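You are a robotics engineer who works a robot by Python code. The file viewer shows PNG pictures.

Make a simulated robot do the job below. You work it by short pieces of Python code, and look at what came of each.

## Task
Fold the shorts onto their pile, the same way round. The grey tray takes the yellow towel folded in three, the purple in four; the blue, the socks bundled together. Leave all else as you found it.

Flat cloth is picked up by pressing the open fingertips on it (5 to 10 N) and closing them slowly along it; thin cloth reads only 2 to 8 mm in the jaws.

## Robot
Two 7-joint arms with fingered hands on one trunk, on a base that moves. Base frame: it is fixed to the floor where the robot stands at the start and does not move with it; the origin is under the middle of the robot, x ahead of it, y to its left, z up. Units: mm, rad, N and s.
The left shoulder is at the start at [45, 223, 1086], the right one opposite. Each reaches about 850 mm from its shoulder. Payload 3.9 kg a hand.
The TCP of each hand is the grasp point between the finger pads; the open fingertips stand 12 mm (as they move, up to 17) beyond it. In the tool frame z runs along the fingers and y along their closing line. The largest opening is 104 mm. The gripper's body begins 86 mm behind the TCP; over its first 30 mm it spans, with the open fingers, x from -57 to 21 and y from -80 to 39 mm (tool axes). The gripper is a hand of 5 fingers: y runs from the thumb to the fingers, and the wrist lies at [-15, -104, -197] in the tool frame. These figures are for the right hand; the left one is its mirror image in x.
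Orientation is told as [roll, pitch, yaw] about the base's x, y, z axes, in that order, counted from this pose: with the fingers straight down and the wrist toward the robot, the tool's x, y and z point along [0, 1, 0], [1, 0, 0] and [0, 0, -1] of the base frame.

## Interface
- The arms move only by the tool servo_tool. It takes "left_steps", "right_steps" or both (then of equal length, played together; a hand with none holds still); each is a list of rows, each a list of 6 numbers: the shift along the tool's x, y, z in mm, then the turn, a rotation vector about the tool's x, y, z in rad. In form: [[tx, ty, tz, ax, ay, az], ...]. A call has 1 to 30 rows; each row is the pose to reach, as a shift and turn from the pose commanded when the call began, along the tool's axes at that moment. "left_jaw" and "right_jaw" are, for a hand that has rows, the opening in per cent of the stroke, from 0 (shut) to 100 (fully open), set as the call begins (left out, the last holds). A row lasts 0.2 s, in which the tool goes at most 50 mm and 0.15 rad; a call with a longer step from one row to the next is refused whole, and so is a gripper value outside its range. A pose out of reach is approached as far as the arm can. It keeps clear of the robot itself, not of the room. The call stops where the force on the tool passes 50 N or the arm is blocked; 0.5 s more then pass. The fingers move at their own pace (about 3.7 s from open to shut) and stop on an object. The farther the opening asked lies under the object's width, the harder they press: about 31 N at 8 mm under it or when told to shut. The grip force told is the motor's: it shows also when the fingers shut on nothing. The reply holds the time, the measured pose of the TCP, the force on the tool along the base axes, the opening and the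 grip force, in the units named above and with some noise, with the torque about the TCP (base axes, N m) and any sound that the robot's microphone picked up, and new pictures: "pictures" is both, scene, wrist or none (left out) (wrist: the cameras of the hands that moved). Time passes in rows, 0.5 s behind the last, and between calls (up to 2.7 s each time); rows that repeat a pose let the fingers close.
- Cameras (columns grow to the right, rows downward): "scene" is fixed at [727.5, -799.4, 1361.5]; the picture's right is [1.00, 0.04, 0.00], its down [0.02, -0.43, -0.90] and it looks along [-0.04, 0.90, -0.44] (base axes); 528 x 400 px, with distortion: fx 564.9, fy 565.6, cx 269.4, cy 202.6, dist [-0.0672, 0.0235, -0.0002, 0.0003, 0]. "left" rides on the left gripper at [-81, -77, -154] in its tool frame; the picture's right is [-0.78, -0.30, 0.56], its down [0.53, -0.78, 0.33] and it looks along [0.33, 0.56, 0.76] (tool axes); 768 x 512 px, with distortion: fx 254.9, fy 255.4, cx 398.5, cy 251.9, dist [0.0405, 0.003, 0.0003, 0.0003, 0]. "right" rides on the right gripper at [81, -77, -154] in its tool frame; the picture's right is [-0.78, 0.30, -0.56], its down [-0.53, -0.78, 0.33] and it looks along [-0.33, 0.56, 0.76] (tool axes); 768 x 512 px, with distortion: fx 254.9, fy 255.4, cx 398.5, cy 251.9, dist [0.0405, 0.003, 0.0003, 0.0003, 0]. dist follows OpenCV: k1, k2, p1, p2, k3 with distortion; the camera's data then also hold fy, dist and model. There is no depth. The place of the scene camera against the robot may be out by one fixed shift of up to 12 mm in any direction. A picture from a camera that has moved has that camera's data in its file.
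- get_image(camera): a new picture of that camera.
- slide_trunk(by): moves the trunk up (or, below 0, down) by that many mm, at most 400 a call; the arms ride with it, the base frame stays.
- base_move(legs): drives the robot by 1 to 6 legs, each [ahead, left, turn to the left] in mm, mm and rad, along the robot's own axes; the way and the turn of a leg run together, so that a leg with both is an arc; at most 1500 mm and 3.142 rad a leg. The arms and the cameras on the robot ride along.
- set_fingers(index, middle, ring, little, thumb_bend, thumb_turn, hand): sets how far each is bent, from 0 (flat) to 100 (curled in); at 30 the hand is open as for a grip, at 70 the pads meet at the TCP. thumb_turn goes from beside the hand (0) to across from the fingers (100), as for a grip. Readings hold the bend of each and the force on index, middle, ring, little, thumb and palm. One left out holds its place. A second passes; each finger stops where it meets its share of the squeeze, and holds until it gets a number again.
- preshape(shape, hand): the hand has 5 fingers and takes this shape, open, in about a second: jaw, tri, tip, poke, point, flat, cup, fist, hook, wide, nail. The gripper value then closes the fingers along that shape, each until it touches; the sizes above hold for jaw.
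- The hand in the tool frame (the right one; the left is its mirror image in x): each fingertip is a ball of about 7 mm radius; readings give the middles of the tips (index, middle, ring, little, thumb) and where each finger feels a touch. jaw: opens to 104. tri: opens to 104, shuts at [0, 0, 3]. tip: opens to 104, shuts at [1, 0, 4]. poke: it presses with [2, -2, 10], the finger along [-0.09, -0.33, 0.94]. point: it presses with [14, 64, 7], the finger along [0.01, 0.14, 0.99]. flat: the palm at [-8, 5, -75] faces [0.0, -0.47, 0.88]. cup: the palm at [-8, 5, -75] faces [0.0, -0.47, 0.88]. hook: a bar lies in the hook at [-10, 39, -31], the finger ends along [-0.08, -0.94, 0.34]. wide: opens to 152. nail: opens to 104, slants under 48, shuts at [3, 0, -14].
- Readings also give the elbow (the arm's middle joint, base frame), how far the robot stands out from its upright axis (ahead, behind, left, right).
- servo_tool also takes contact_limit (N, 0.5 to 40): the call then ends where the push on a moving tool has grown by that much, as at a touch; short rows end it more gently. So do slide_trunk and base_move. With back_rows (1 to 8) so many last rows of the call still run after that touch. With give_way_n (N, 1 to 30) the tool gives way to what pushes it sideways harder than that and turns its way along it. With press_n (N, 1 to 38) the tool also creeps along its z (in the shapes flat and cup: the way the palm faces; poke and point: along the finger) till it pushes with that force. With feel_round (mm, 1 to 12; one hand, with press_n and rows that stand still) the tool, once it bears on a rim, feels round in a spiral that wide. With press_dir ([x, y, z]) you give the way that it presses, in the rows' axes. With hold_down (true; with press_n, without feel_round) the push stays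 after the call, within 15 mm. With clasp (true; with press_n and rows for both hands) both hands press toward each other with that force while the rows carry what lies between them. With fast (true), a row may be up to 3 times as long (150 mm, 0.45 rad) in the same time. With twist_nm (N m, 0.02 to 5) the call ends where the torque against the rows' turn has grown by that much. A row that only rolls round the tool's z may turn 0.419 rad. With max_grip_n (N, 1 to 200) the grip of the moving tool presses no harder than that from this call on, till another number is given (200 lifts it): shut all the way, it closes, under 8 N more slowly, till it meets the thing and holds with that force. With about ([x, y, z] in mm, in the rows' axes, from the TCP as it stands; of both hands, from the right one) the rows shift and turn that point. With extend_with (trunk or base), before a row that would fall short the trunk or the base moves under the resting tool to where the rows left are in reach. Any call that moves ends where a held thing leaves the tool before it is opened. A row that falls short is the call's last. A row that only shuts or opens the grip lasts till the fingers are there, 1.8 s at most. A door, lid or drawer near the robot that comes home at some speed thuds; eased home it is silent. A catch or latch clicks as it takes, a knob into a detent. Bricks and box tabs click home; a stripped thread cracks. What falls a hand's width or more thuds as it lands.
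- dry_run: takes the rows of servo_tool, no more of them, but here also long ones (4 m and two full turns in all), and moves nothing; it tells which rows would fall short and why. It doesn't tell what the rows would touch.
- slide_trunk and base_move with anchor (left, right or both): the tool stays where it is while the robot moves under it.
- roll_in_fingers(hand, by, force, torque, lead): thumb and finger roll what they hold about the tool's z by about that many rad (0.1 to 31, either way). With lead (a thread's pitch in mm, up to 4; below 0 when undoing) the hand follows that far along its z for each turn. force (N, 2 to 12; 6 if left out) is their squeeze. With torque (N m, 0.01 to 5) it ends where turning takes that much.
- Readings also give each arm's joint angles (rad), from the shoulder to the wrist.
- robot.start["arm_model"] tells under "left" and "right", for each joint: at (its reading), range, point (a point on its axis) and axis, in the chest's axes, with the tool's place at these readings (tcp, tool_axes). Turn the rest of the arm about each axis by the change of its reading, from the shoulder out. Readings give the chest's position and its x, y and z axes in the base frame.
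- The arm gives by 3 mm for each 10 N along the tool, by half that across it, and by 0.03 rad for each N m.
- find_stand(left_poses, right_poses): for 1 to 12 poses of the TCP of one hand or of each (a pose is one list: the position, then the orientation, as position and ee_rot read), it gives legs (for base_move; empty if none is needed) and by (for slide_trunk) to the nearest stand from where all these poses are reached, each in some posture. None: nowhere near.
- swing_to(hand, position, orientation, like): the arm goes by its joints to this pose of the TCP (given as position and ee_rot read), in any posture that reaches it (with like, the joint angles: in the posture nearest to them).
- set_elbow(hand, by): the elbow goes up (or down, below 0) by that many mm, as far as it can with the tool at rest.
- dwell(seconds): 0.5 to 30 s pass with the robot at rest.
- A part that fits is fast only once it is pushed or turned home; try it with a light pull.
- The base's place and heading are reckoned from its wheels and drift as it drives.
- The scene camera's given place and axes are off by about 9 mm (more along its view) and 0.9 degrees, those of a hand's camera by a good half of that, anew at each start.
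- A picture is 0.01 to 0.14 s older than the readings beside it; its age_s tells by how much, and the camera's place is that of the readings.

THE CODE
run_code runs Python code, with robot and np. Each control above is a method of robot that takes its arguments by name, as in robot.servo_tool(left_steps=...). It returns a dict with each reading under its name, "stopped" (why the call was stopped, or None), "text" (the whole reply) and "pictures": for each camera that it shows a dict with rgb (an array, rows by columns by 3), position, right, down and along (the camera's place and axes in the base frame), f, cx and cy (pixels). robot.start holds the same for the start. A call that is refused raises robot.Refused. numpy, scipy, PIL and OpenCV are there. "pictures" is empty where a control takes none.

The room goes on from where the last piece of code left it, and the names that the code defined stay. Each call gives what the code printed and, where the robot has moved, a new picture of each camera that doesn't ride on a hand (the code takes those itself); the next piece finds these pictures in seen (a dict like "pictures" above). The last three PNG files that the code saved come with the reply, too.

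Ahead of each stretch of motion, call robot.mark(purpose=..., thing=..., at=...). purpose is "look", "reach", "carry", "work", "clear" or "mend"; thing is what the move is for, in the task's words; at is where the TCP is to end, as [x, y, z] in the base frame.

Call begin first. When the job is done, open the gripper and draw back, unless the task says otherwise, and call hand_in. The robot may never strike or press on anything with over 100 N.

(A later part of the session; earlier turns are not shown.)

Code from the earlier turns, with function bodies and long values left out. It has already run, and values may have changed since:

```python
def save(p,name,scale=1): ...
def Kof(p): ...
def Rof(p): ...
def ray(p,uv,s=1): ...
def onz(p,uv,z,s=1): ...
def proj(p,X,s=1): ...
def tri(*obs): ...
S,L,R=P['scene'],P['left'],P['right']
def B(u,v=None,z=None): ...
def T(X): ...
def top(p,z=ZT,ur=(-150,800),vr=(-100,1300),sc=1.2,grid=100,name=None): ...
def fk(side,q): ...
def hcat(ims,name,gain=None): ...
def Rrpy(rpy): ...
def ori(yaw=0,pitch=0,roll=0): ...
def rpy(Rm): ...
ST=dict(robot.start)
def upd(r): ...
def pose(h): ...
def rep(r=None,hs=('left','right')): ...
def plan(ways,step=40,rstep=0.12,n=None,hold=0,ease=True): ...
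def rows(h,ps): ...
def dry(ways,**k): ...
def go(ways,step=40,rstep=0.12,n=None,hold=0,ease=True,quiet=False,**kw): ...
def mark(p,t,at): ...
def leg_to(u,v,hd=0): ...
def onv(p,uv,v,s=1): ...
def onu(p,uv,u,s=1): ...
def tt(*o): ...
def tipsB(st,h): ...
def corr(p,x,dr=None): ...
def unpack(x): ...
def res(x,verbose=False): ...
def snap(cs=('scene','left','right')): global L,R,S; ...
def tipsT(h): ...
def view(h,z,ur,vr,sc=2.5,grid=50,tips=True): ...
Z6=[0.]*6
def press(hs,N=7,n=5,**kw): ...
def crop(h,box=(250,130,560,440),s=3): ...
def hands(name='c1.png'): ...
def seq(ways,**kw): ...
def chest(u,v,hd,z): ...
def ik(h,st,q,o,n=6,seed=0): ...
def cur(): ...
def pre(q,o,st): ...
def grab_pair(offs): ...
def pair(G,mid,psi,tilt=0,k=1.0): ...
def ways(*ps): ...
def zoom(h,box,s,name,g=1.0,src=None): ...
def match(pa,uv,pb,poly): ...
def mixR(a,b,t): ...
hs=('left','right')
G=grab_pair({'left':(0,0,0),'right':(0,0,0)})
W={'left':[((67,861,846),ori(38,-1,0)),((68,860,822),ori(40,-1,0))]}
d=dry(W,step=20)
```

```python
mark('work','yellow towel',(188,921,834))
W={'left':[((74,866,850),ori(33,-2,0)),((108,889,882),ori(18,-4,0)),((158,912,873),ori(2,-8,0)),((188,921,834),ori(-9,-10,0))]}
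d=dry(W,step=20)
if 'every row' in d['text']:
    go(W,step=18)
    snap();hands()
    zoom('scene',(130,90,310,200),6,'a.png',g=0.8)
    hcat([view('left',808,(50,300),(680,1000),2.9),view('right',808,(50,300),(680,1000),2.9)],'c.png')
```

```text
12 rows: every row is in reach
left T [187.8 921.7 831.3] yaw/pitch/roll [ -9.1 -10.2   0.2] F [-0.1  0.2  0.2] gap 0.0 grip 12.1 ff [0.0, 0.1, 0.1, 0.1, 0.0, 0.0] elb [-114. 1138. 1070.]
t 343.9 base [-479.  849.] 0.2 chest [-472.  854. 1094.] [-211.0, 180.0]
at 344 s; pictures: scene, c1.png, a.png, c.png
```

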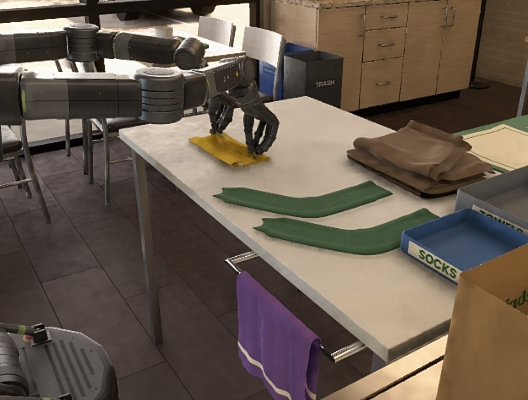

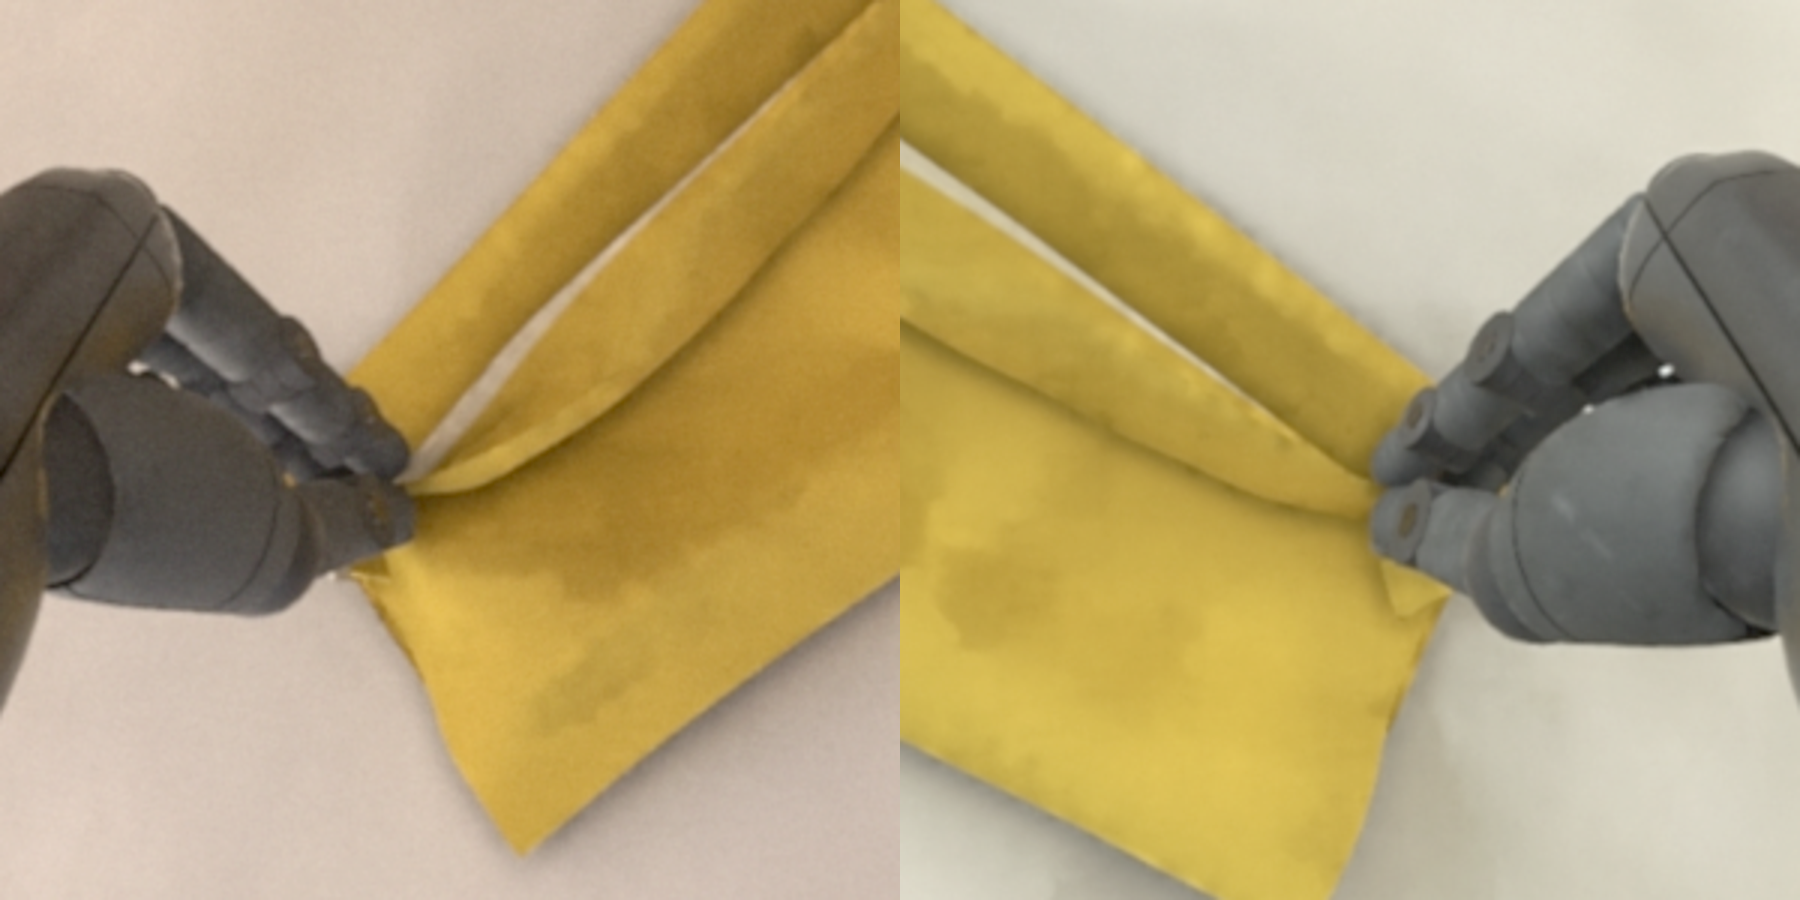

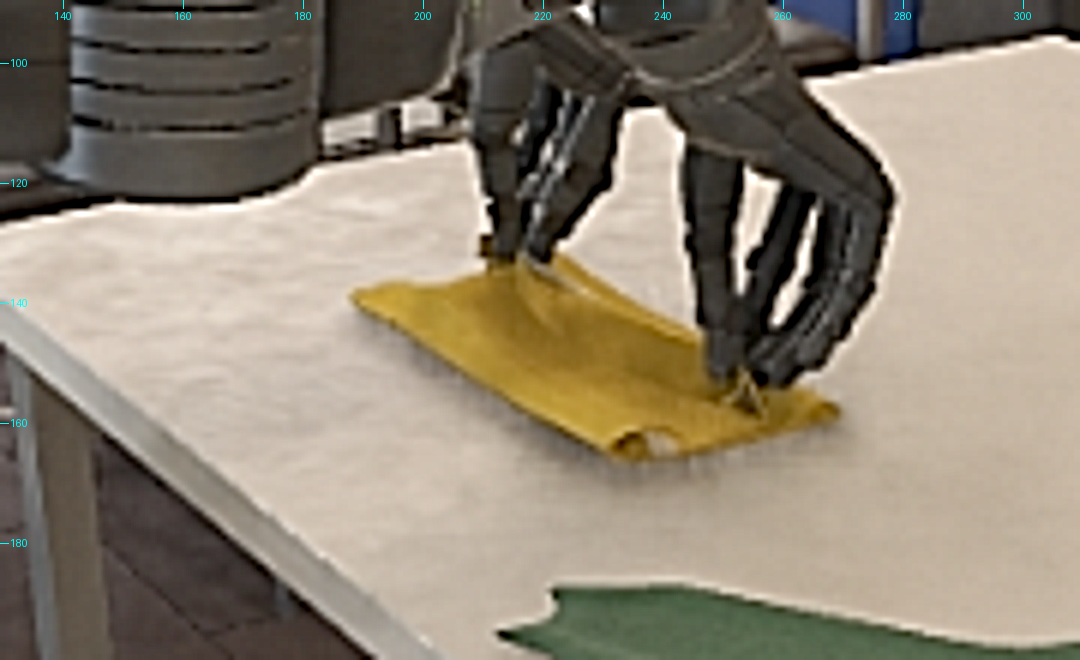

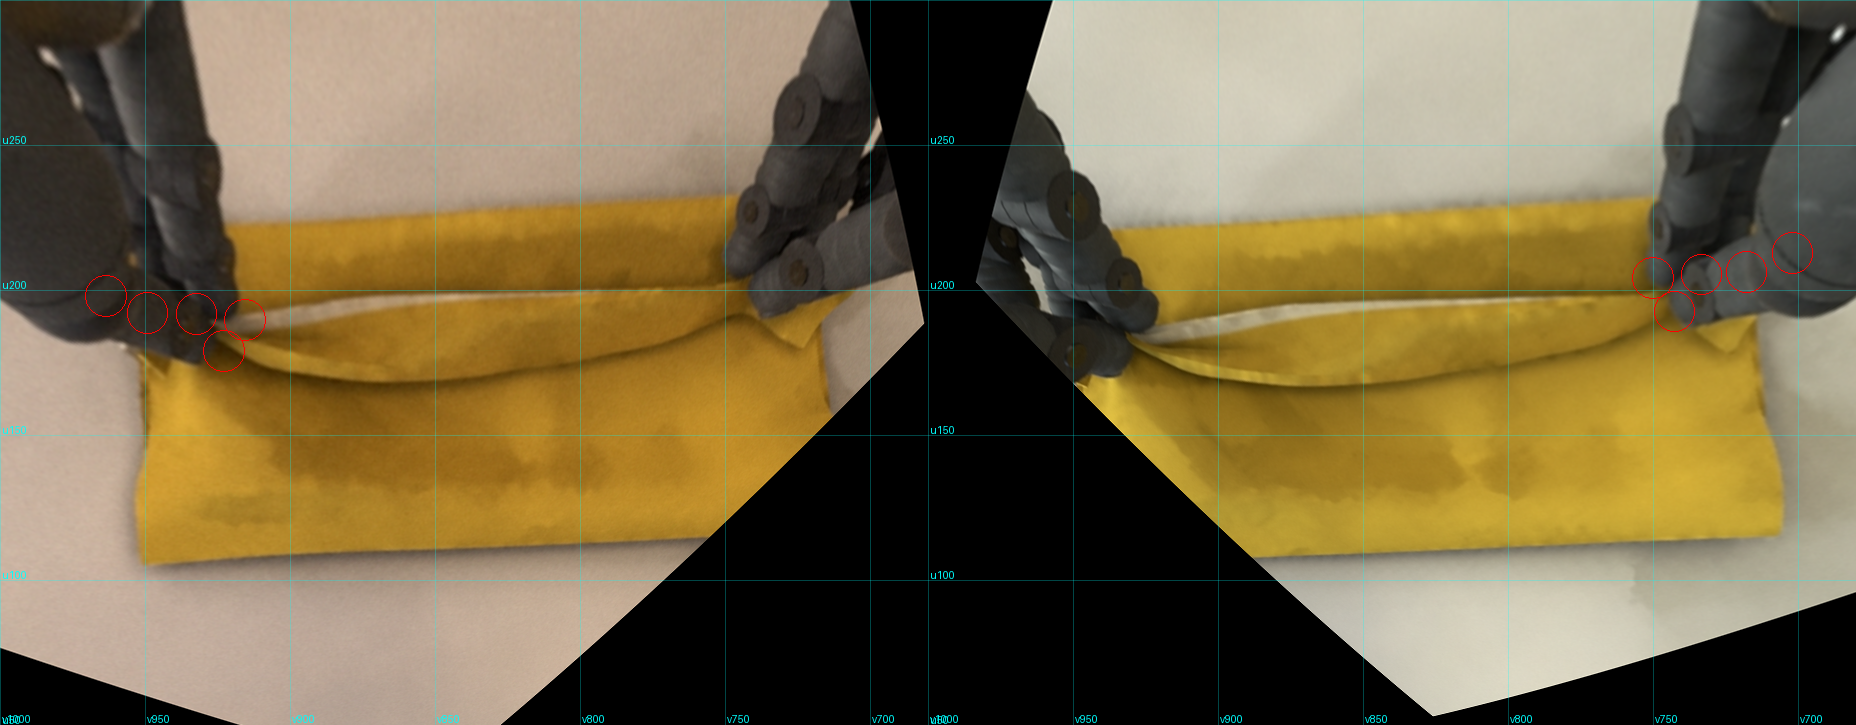

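```python
mark('clear','yellow towel',(195,834,870))
seq({'left':[((190,925,826),ori(-8,-2,0),3)],'right':[((201,742,826),ori(11,-2,0),3)]})
seq({'left':[((180,926,826),None,3),((176,927,826),None,3)],'right':[((191,740,826),None,3),((187,739,826),None,3)]},left_jaw=36,right_jaw=36)
snap();hands()
zoom('scene',(160,100,300,190),8,'a.png',g=0.8)
hcat([view('left',808,(50,300),(680,1000),2.9),view('right',808,(50,300),(680,1000),2.9)],'c.png')
```

```text
left T [190.  924.4 826.1] yaw/pitch/roll [-8.  -2.3 -0.3] F [ 0.1 -1.2  0.7] gap 0.0 grip 11.6 ff [0.1, 0.0, 0.1, 0.0, 0.0, 0.0] elb [-120. 1164. 1070.]
right T [200.5 742.3 826. ] yaw/pitch/roll [11.1 -2.3 -0.1] F [-0.1  0.8  0.3] gap 0.0 grip 7.9 ff [0.0, 0.0, 0.1, 0.0, 0.0, 0.0] elb [-129.  520. 1058.]
t 344.8 base [-479.  849.] 0.2 chest [-473.  854. 1096.] [-211.0, 180.0]
left T [176.1 927.2 825.4] yaw/pitch/roll [-8.  -2.2  0.2] F [ 0.4 -0.1  0.3] gap 38.2 grip 0.2 ff [0.0, 0.0, 0.0, 0.0, 0.0, 0.0] elb [-124. 1177. 1070.]
right T [187.1 738.8 826.5] yaw/pitch/roll [11.1 -2.4  0. ] F [ 0.2 -0.1 -0.1] gap 36.7 grip 0.0 ff [0.0, 0.1, 0.1, 0.1, 0.1, 0.0] elb [-133.  507. 1063.]
t 346.3 base [-479.  849.] 0.2 chest [-472.  854. 1095.] [-211.0, 180.0]
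at 346 s; pictures: scene, c1.png, a.png, c.png
```

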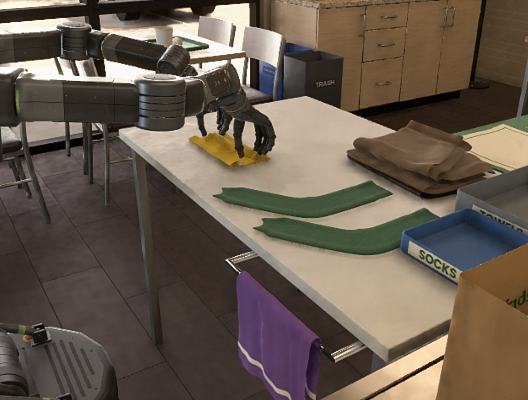

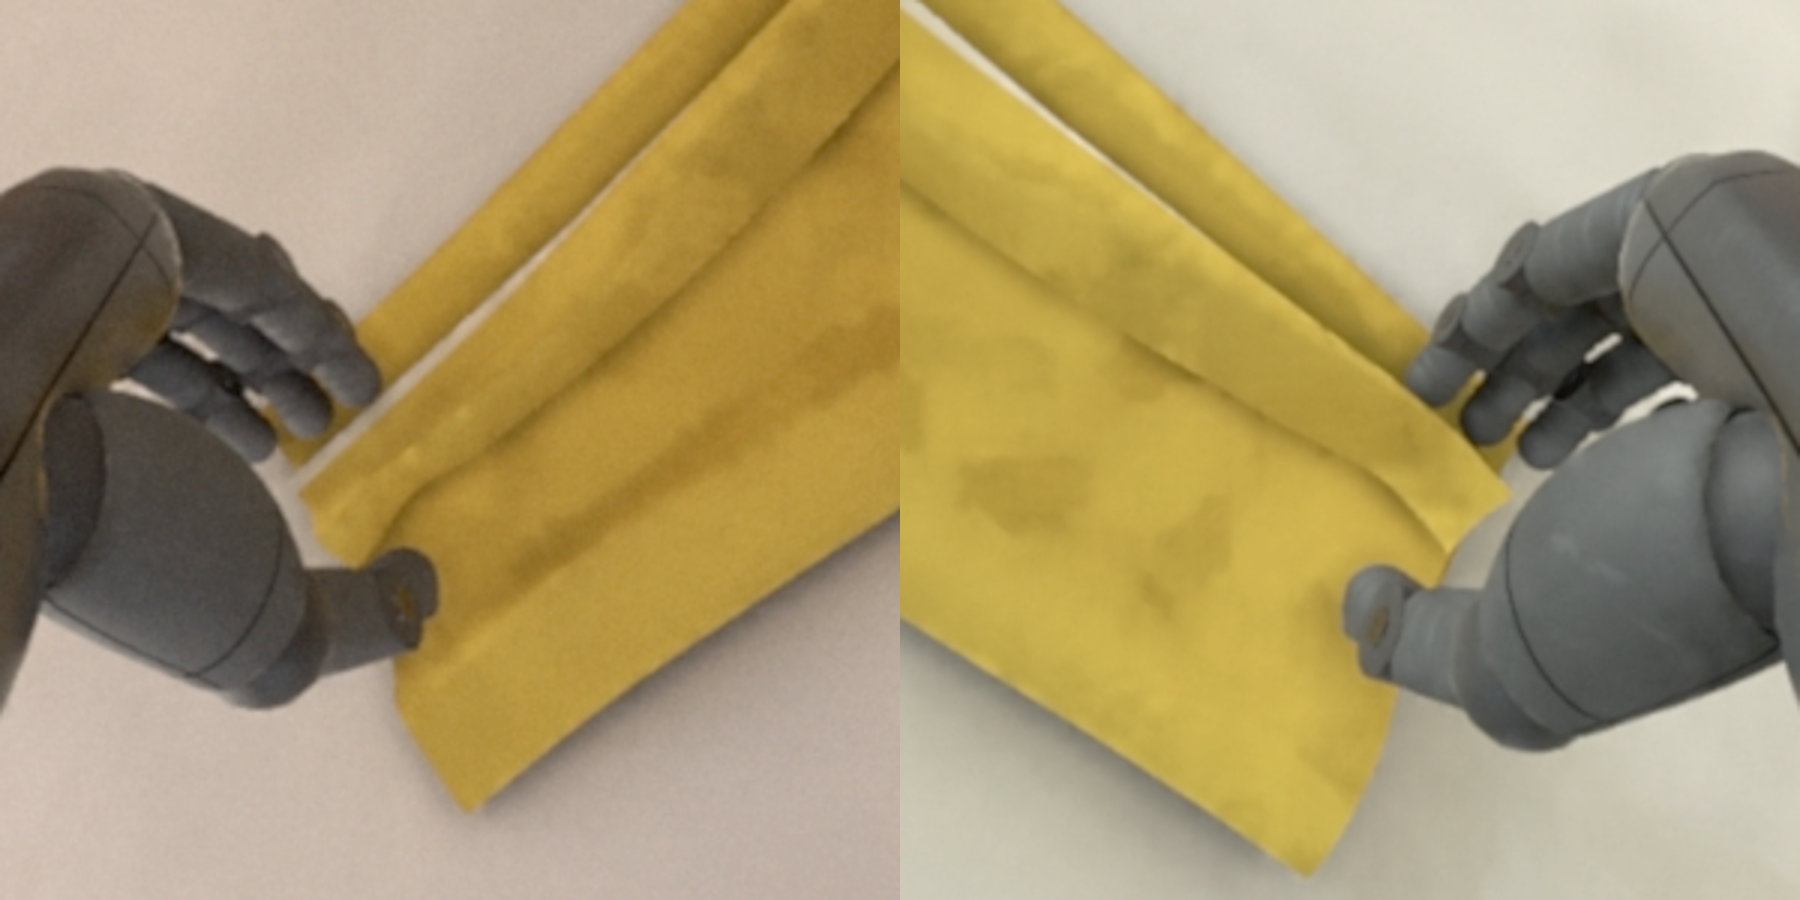

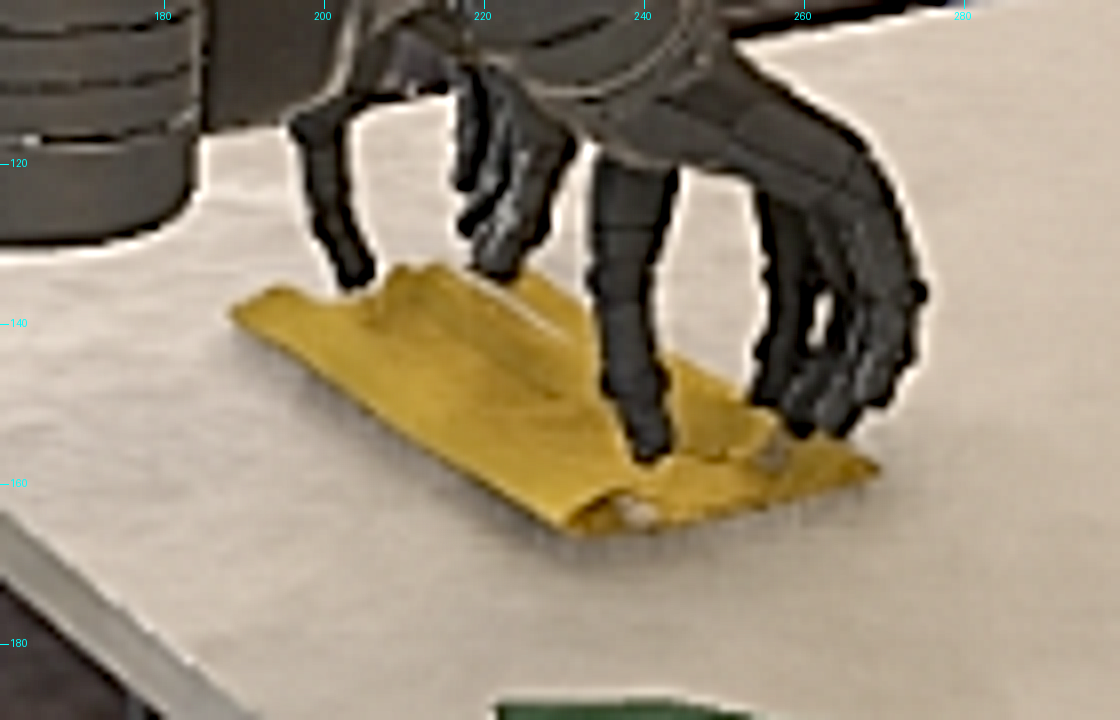

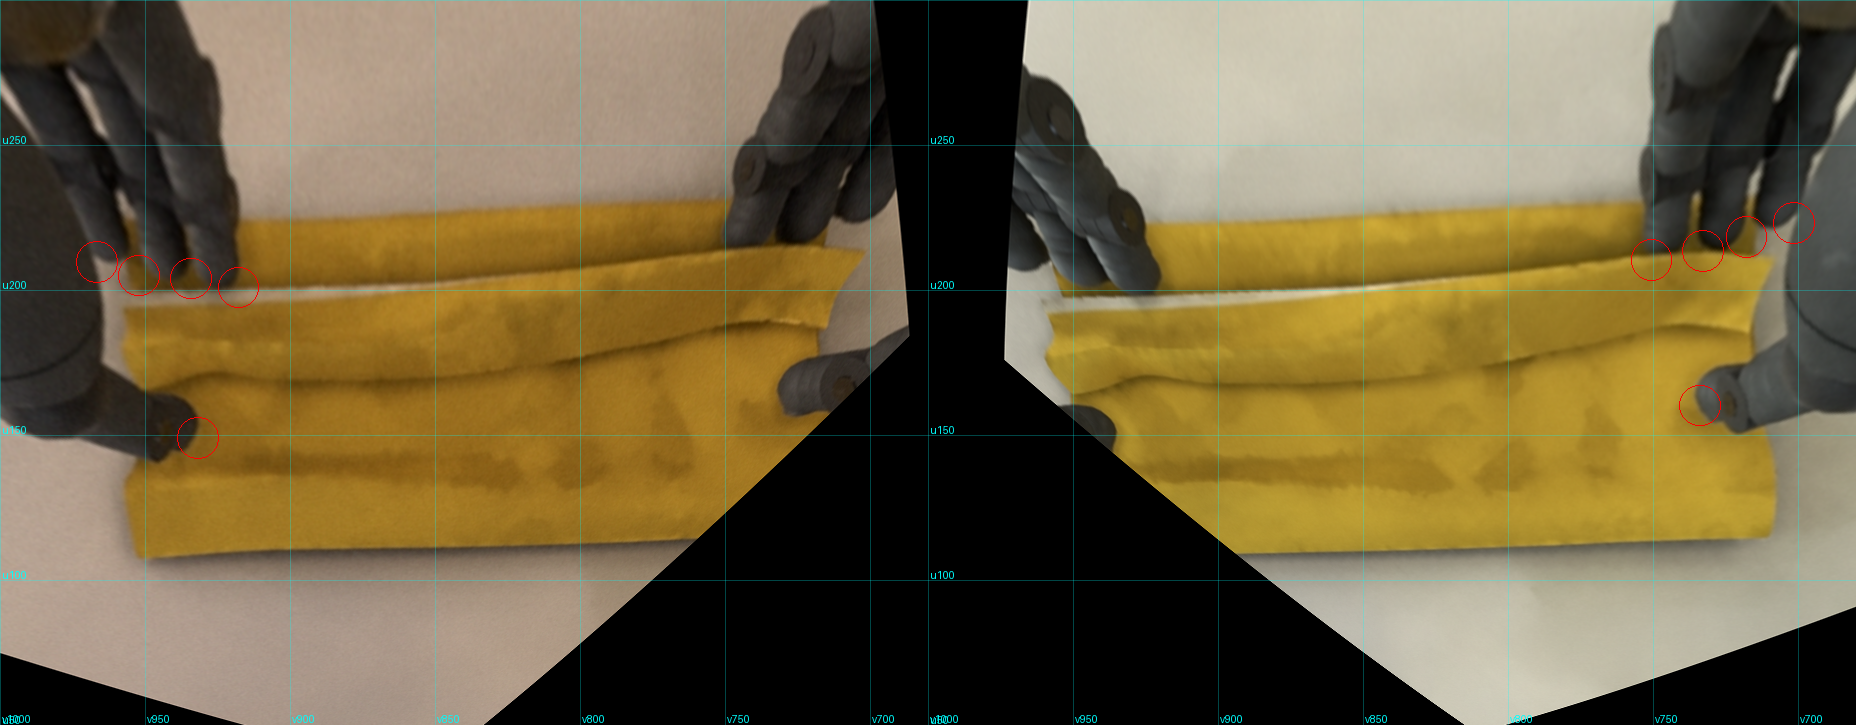

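```python
mark('mend','yellow towel',(197,834,816))
seq({'left':[((172,927,836),ori(-7,-1,0),2),((161,926,836),ori(-6,0,0),3),((161,926,823),None,2)],'right':[((184,740,836),ori(11,-1,0),2),((177,741,836),ori(12,0,0),3),((177,741,823),None,2)]},left_jaw=9,right_jaw=9)
press(hs,4,5)
snap();hands()
hcat([view('left',808,(50,300),(680,1000),2.9),view('right',808,(50,300),(680,1000),2.9)],'c.png')
```

```text
left T [160.7 926.1 823.1] yaw/pitch/roll [-6.1 -0.  -0.4] F [0.1 0.  0.5] gap 9.7 grip 0.2 ff [0.0, 0.1, 0.0, 0.1, 0.1, 0.0] elb [-129. 1190. 1071.]
right T [177.3 741.  822.4] yaw/pitch/roll [12.  -0.   0.2] F [-0.2 -0.1  0.3] gap 10.8 grip 0.0 ff [0.0, 0.0, 0.0, 0.0, 0.0, 0.0] elb [-140.  494. 1058.]
t 348.1 base [-479.  849.] 0.2 chest [-472.  854. 1095.] [-211.0, 180.0]
left T [160.7 925.9 816.1] yaw/pitch/roll [-6.1  0.1 -0.4] F [ 0.5 -0.3  0.7] gap 9.7 grip 0.1 ff [0.0, 0.0, 0.0, 0.0, 0.0, 0.0] elb [-128. 1188. 1066.]
right T [176.7 740.7 817. ] yaw/pitch/roll [12.   0.1  0.2] F [-0.9 -0.4  3. ] gap 10.4 grip 0.0 ff [0.0, 0.1, 0.1, 0.0, 0.0, 0.0] elb [-140.  494. 1055.]
t 349.6 base [-479.  849.] 0.2 chest [-473.  854. 1095.] [-211.0, 180.0]
at 350 s; pictures: scene, c1.png, c.png
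```

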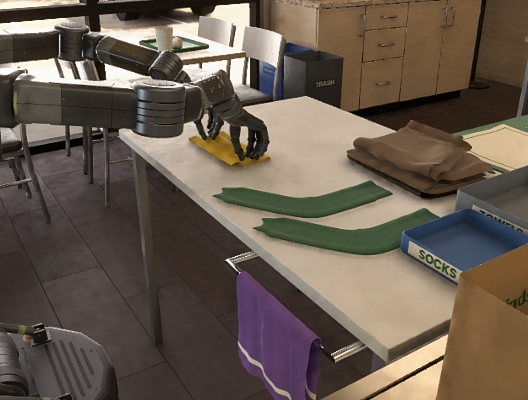

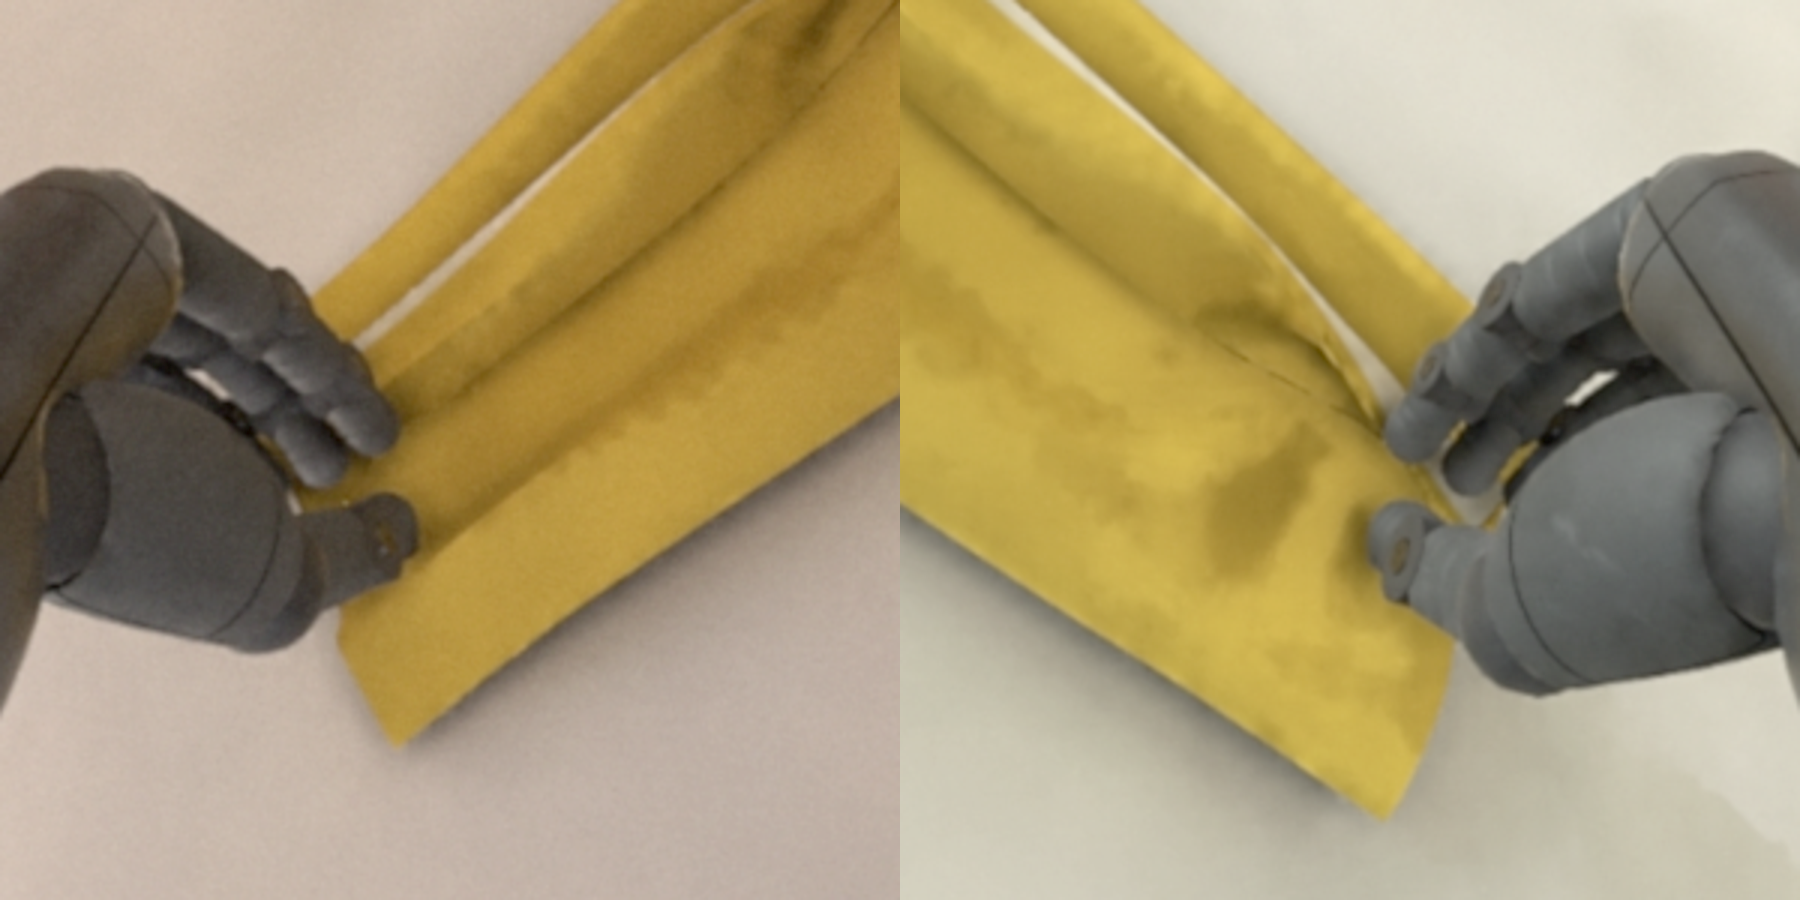

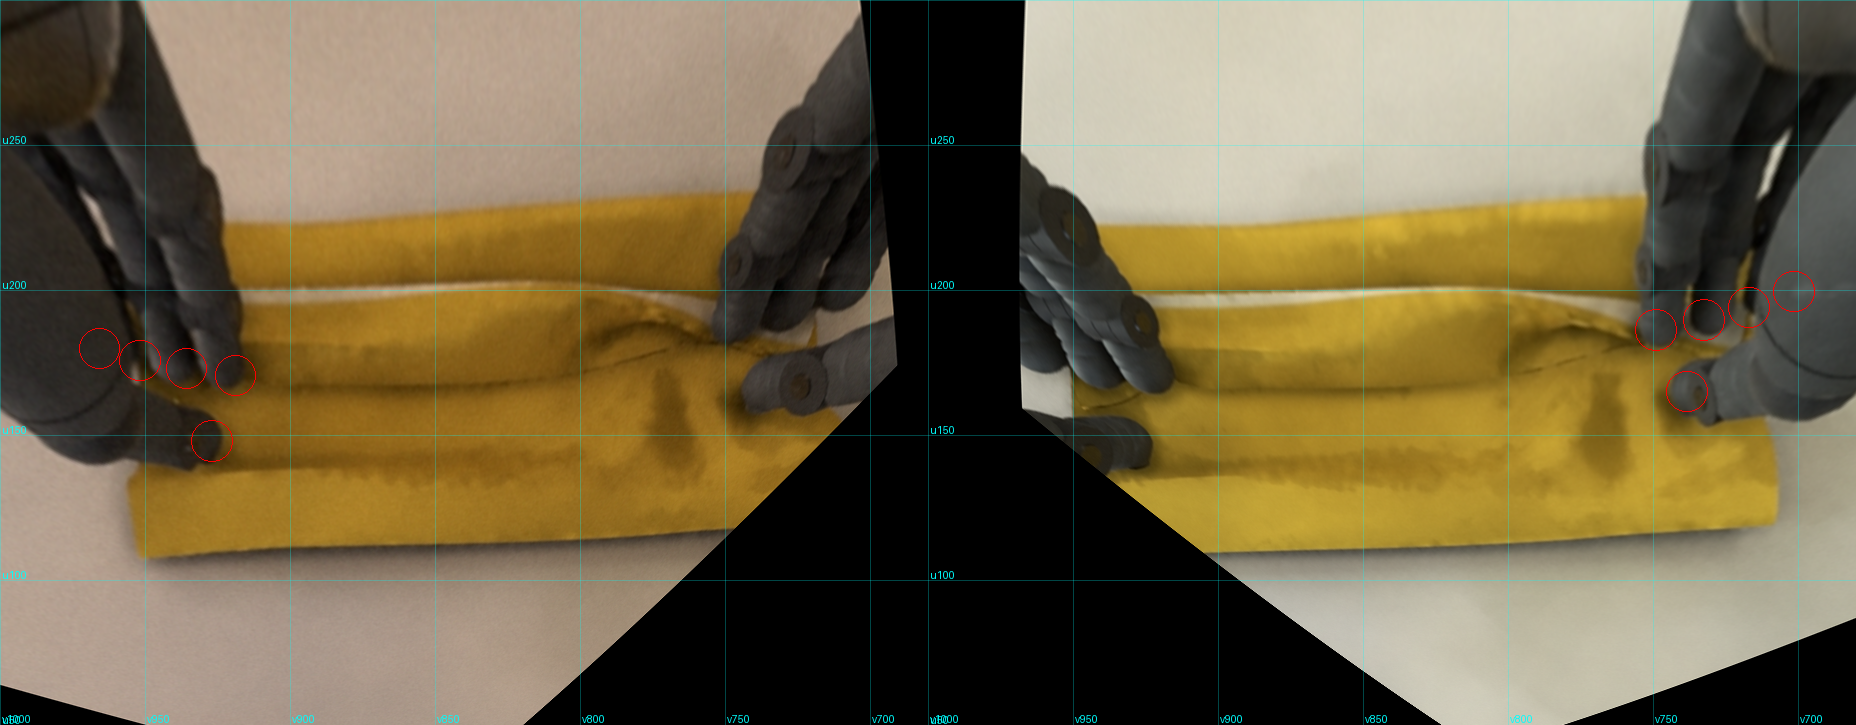

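```python
st=[Z6,Z6]+[[0,2.8*i,0,0,0,0] for i in range(1,11)]
st=[[0,min(28,3.2*i),0,0,0,0] for i in range(1,12)]
r=upd(robot.servo_tool(left_steps=st,right_steps=st,left_jaw=63,right_jaw=63,press_n=4));rep(r,hs)
snap();hands()
zoom('scene',(160,100,300,190),8,'a.png',g=0.8)
hcat([view('left',808,(50,300),(680,1000),2.9),view('right',808,(50,300),(680,1000),2.9)],'c.png')
```

```text
left T [188.4 923.  813.6] yaw/pitch/roll [-6.1 -0.1 -0.4] F [-0.3 -0.4  5.8] gap 41.8 grip 0.9 ff [0.1, 0.1, 0.1, 0.0, 0.1, 0.0] elb [-121. 1166. 1061.]
right T [204.3 747.1 814.2] yaw/pitch/roll [12.   0.1  0.2] F [-0.6 -0.5  5.6] gap 49.0 grip 1.3 ff [0.1, 0.0, 0.0, 0.1, 0.1, 0.0] elb [-130.  521. 1050.]
t 352.4 base [-479.  849.] 0.2 chest [-474.  854. 1095.] [-211.0, 180.0]
at 352 s; pictures: scene, c1.png, a.png, c.png
```

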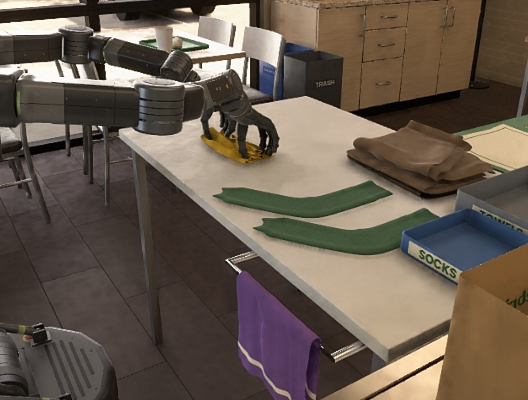

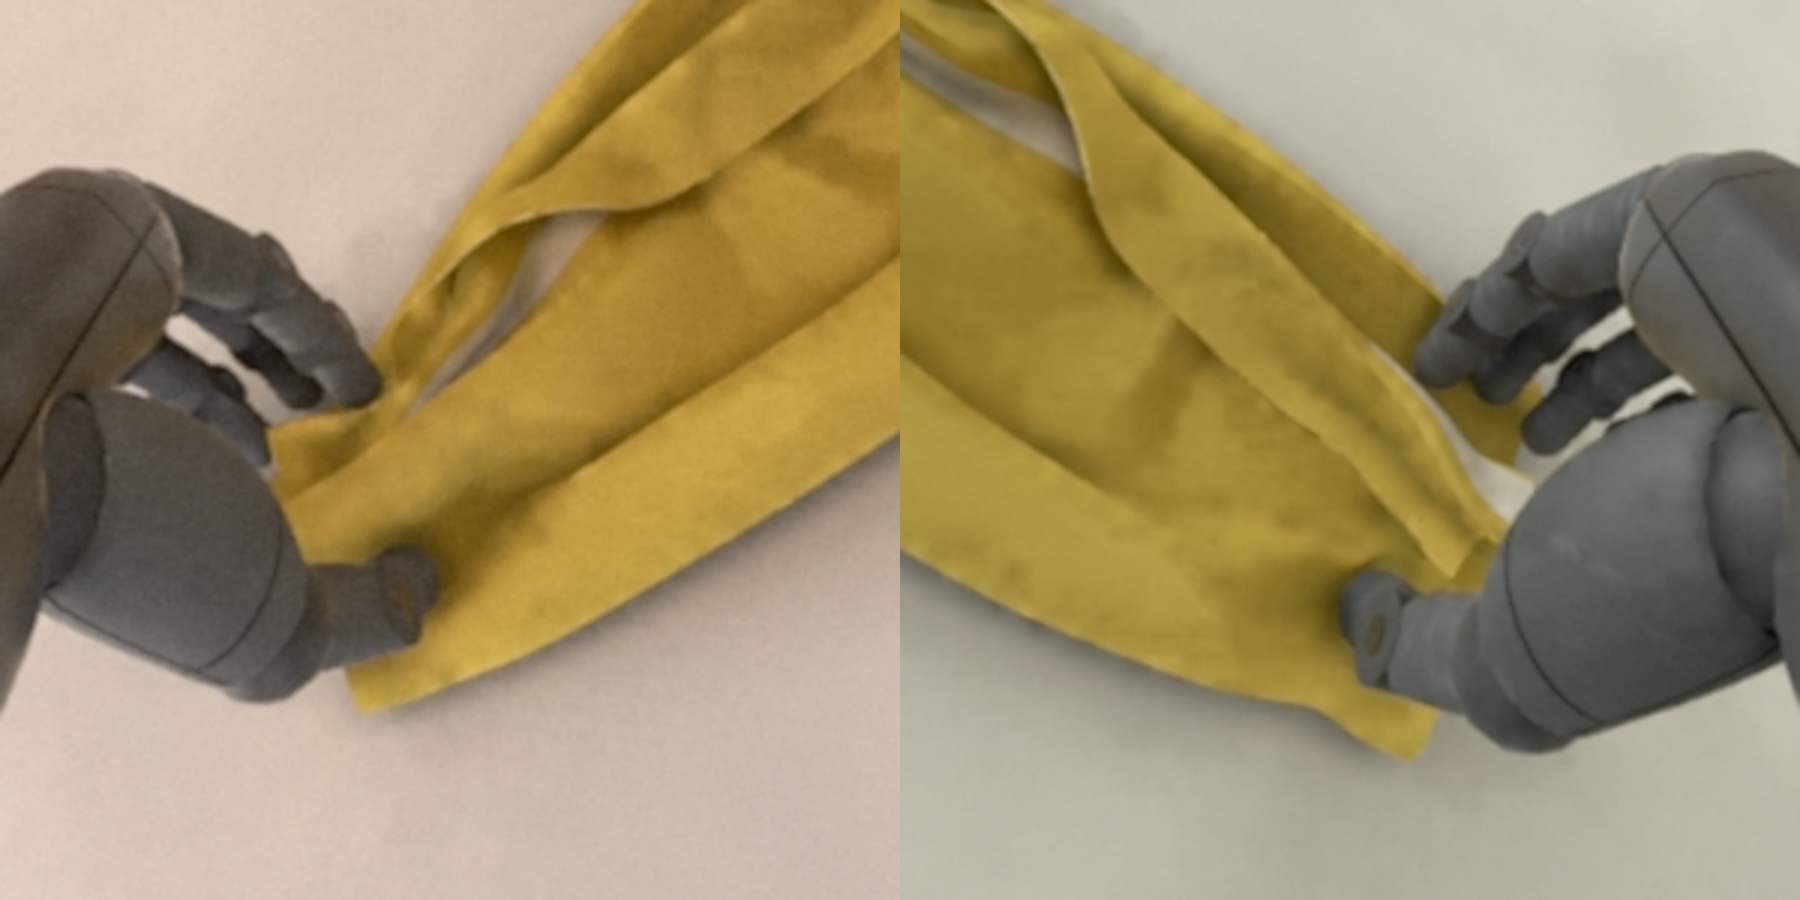

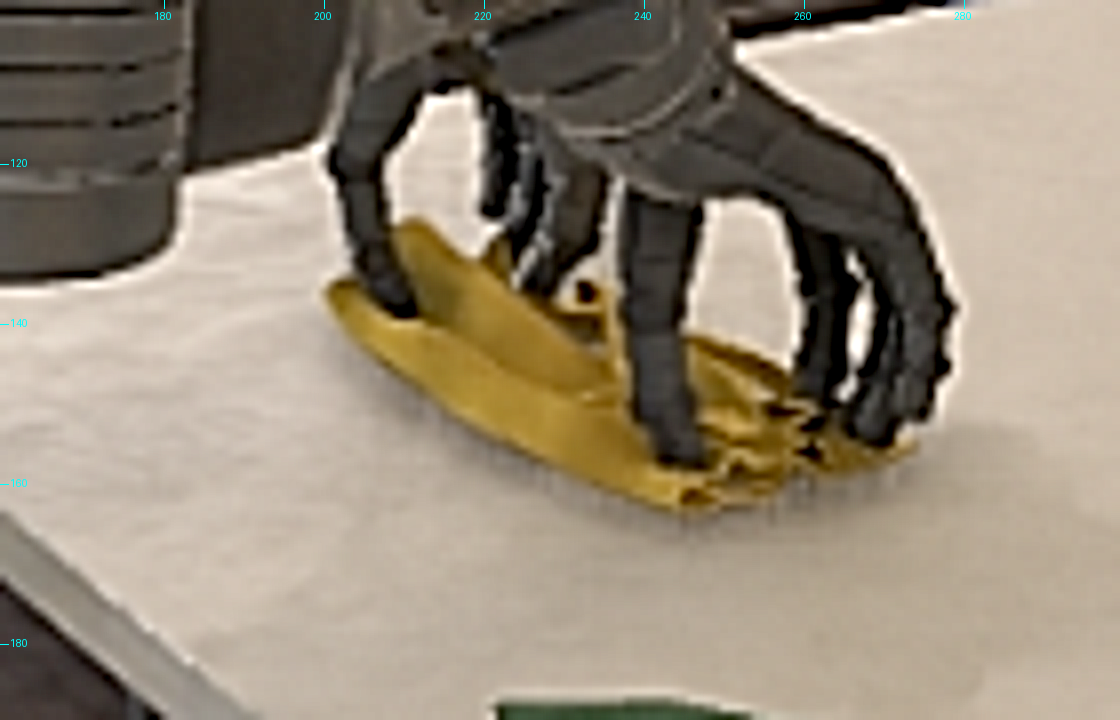

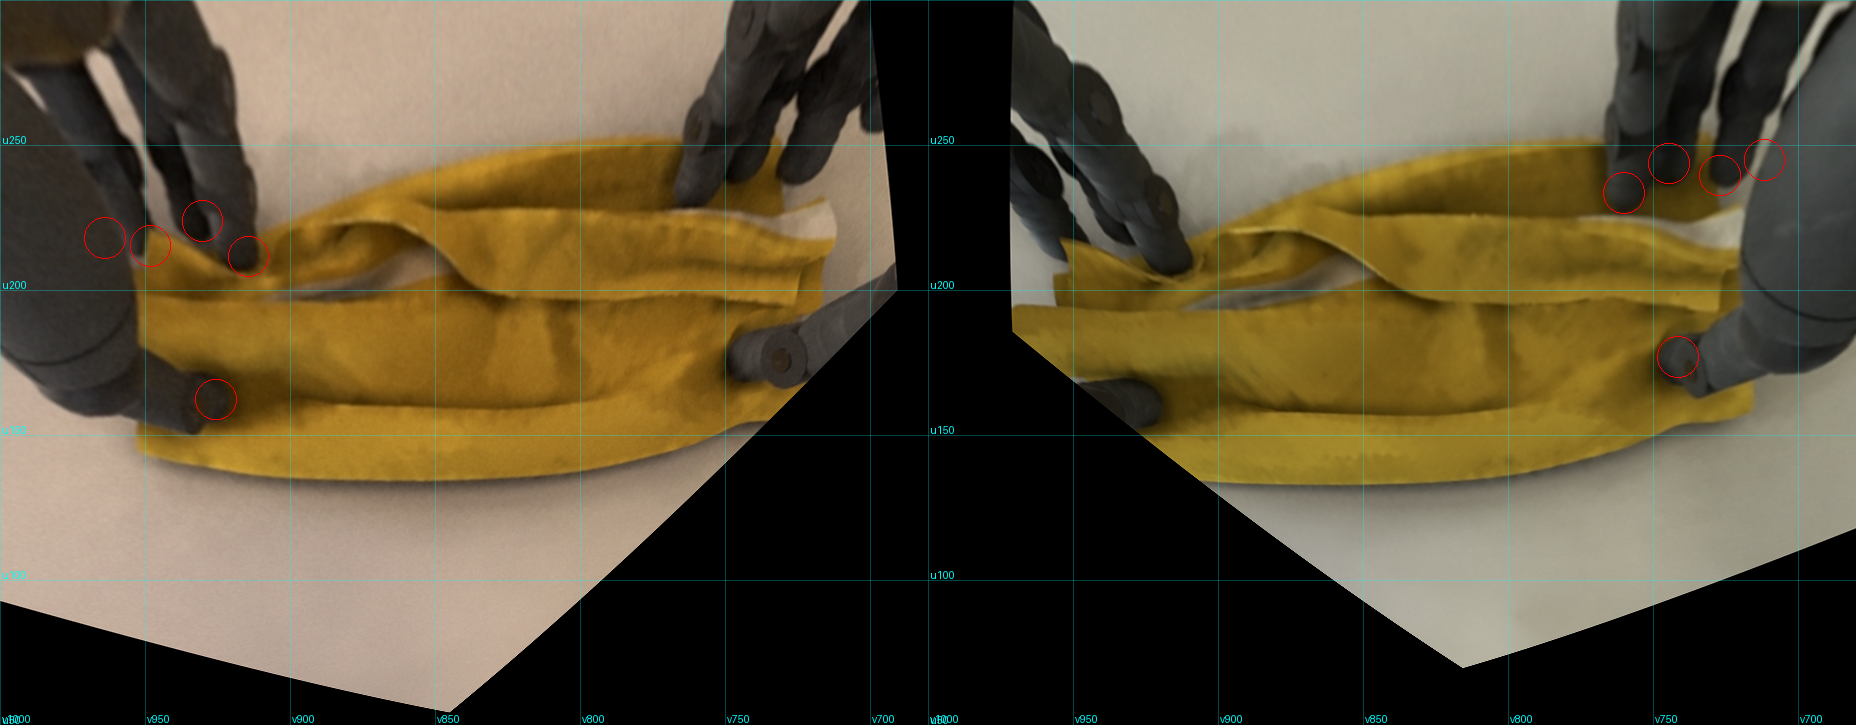

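```python
mark('mend','yellow towel',(160,835,870))
pl,pr=T(pose('left')[0]),T(pose('right')[0])
seq({'left':[((pl[0],pl[1],830),None,2),((pl[0]-2,pl[1],850),None,2),((155,927,872),ori(-8,-1,0),3)],'right':[((pr[0],pr[1],830),None,2),((pr[0]-2,pr[1],850),None,2),((165,743,872),ori(12,-1,0),3)]},left_jaw=42,right_jaw=42)
snap();hands()
zoom('scene',(160,100,300,190),8,'a.png',g=0.8)
hcat([view('left',808,(50,300),(680,1000),2.9),view('right',808,(50,300),(680,1000),2.9)],'c.png')
```

```text
STOPPED: stopped in row 4 (right hand): the held thing left the tool; the commanded pose is now the measured one
left T [187.8 922.9 839. ] yaw/pitch/roll [-6.1  0.1 -0.4] F [ 0.2 -0.   0.1] gap 43.6 grip 0.0 ff [0.0, 0.0, 0.1, 0.1, 0.0, 0.1] elb [-122. 1172. 1073.]
right T [203.8 746.6 838.7] yaw/pitch/roll [12.   0.2 -0.1] F [-0.1 -0.2 -0.2] gap 43.2 grip 0.1 ff [0.1, 0.0, 0.0, 0.0, 0.0, 0.1] elb [-130.  516. 1062.]
t 353.4 base [-479.  849.] 0.2 chest [-473.  854. 1095.] [-211.0, 180.0]
at 353 s; pictures: scene, c1.png, a.png, c.png
```

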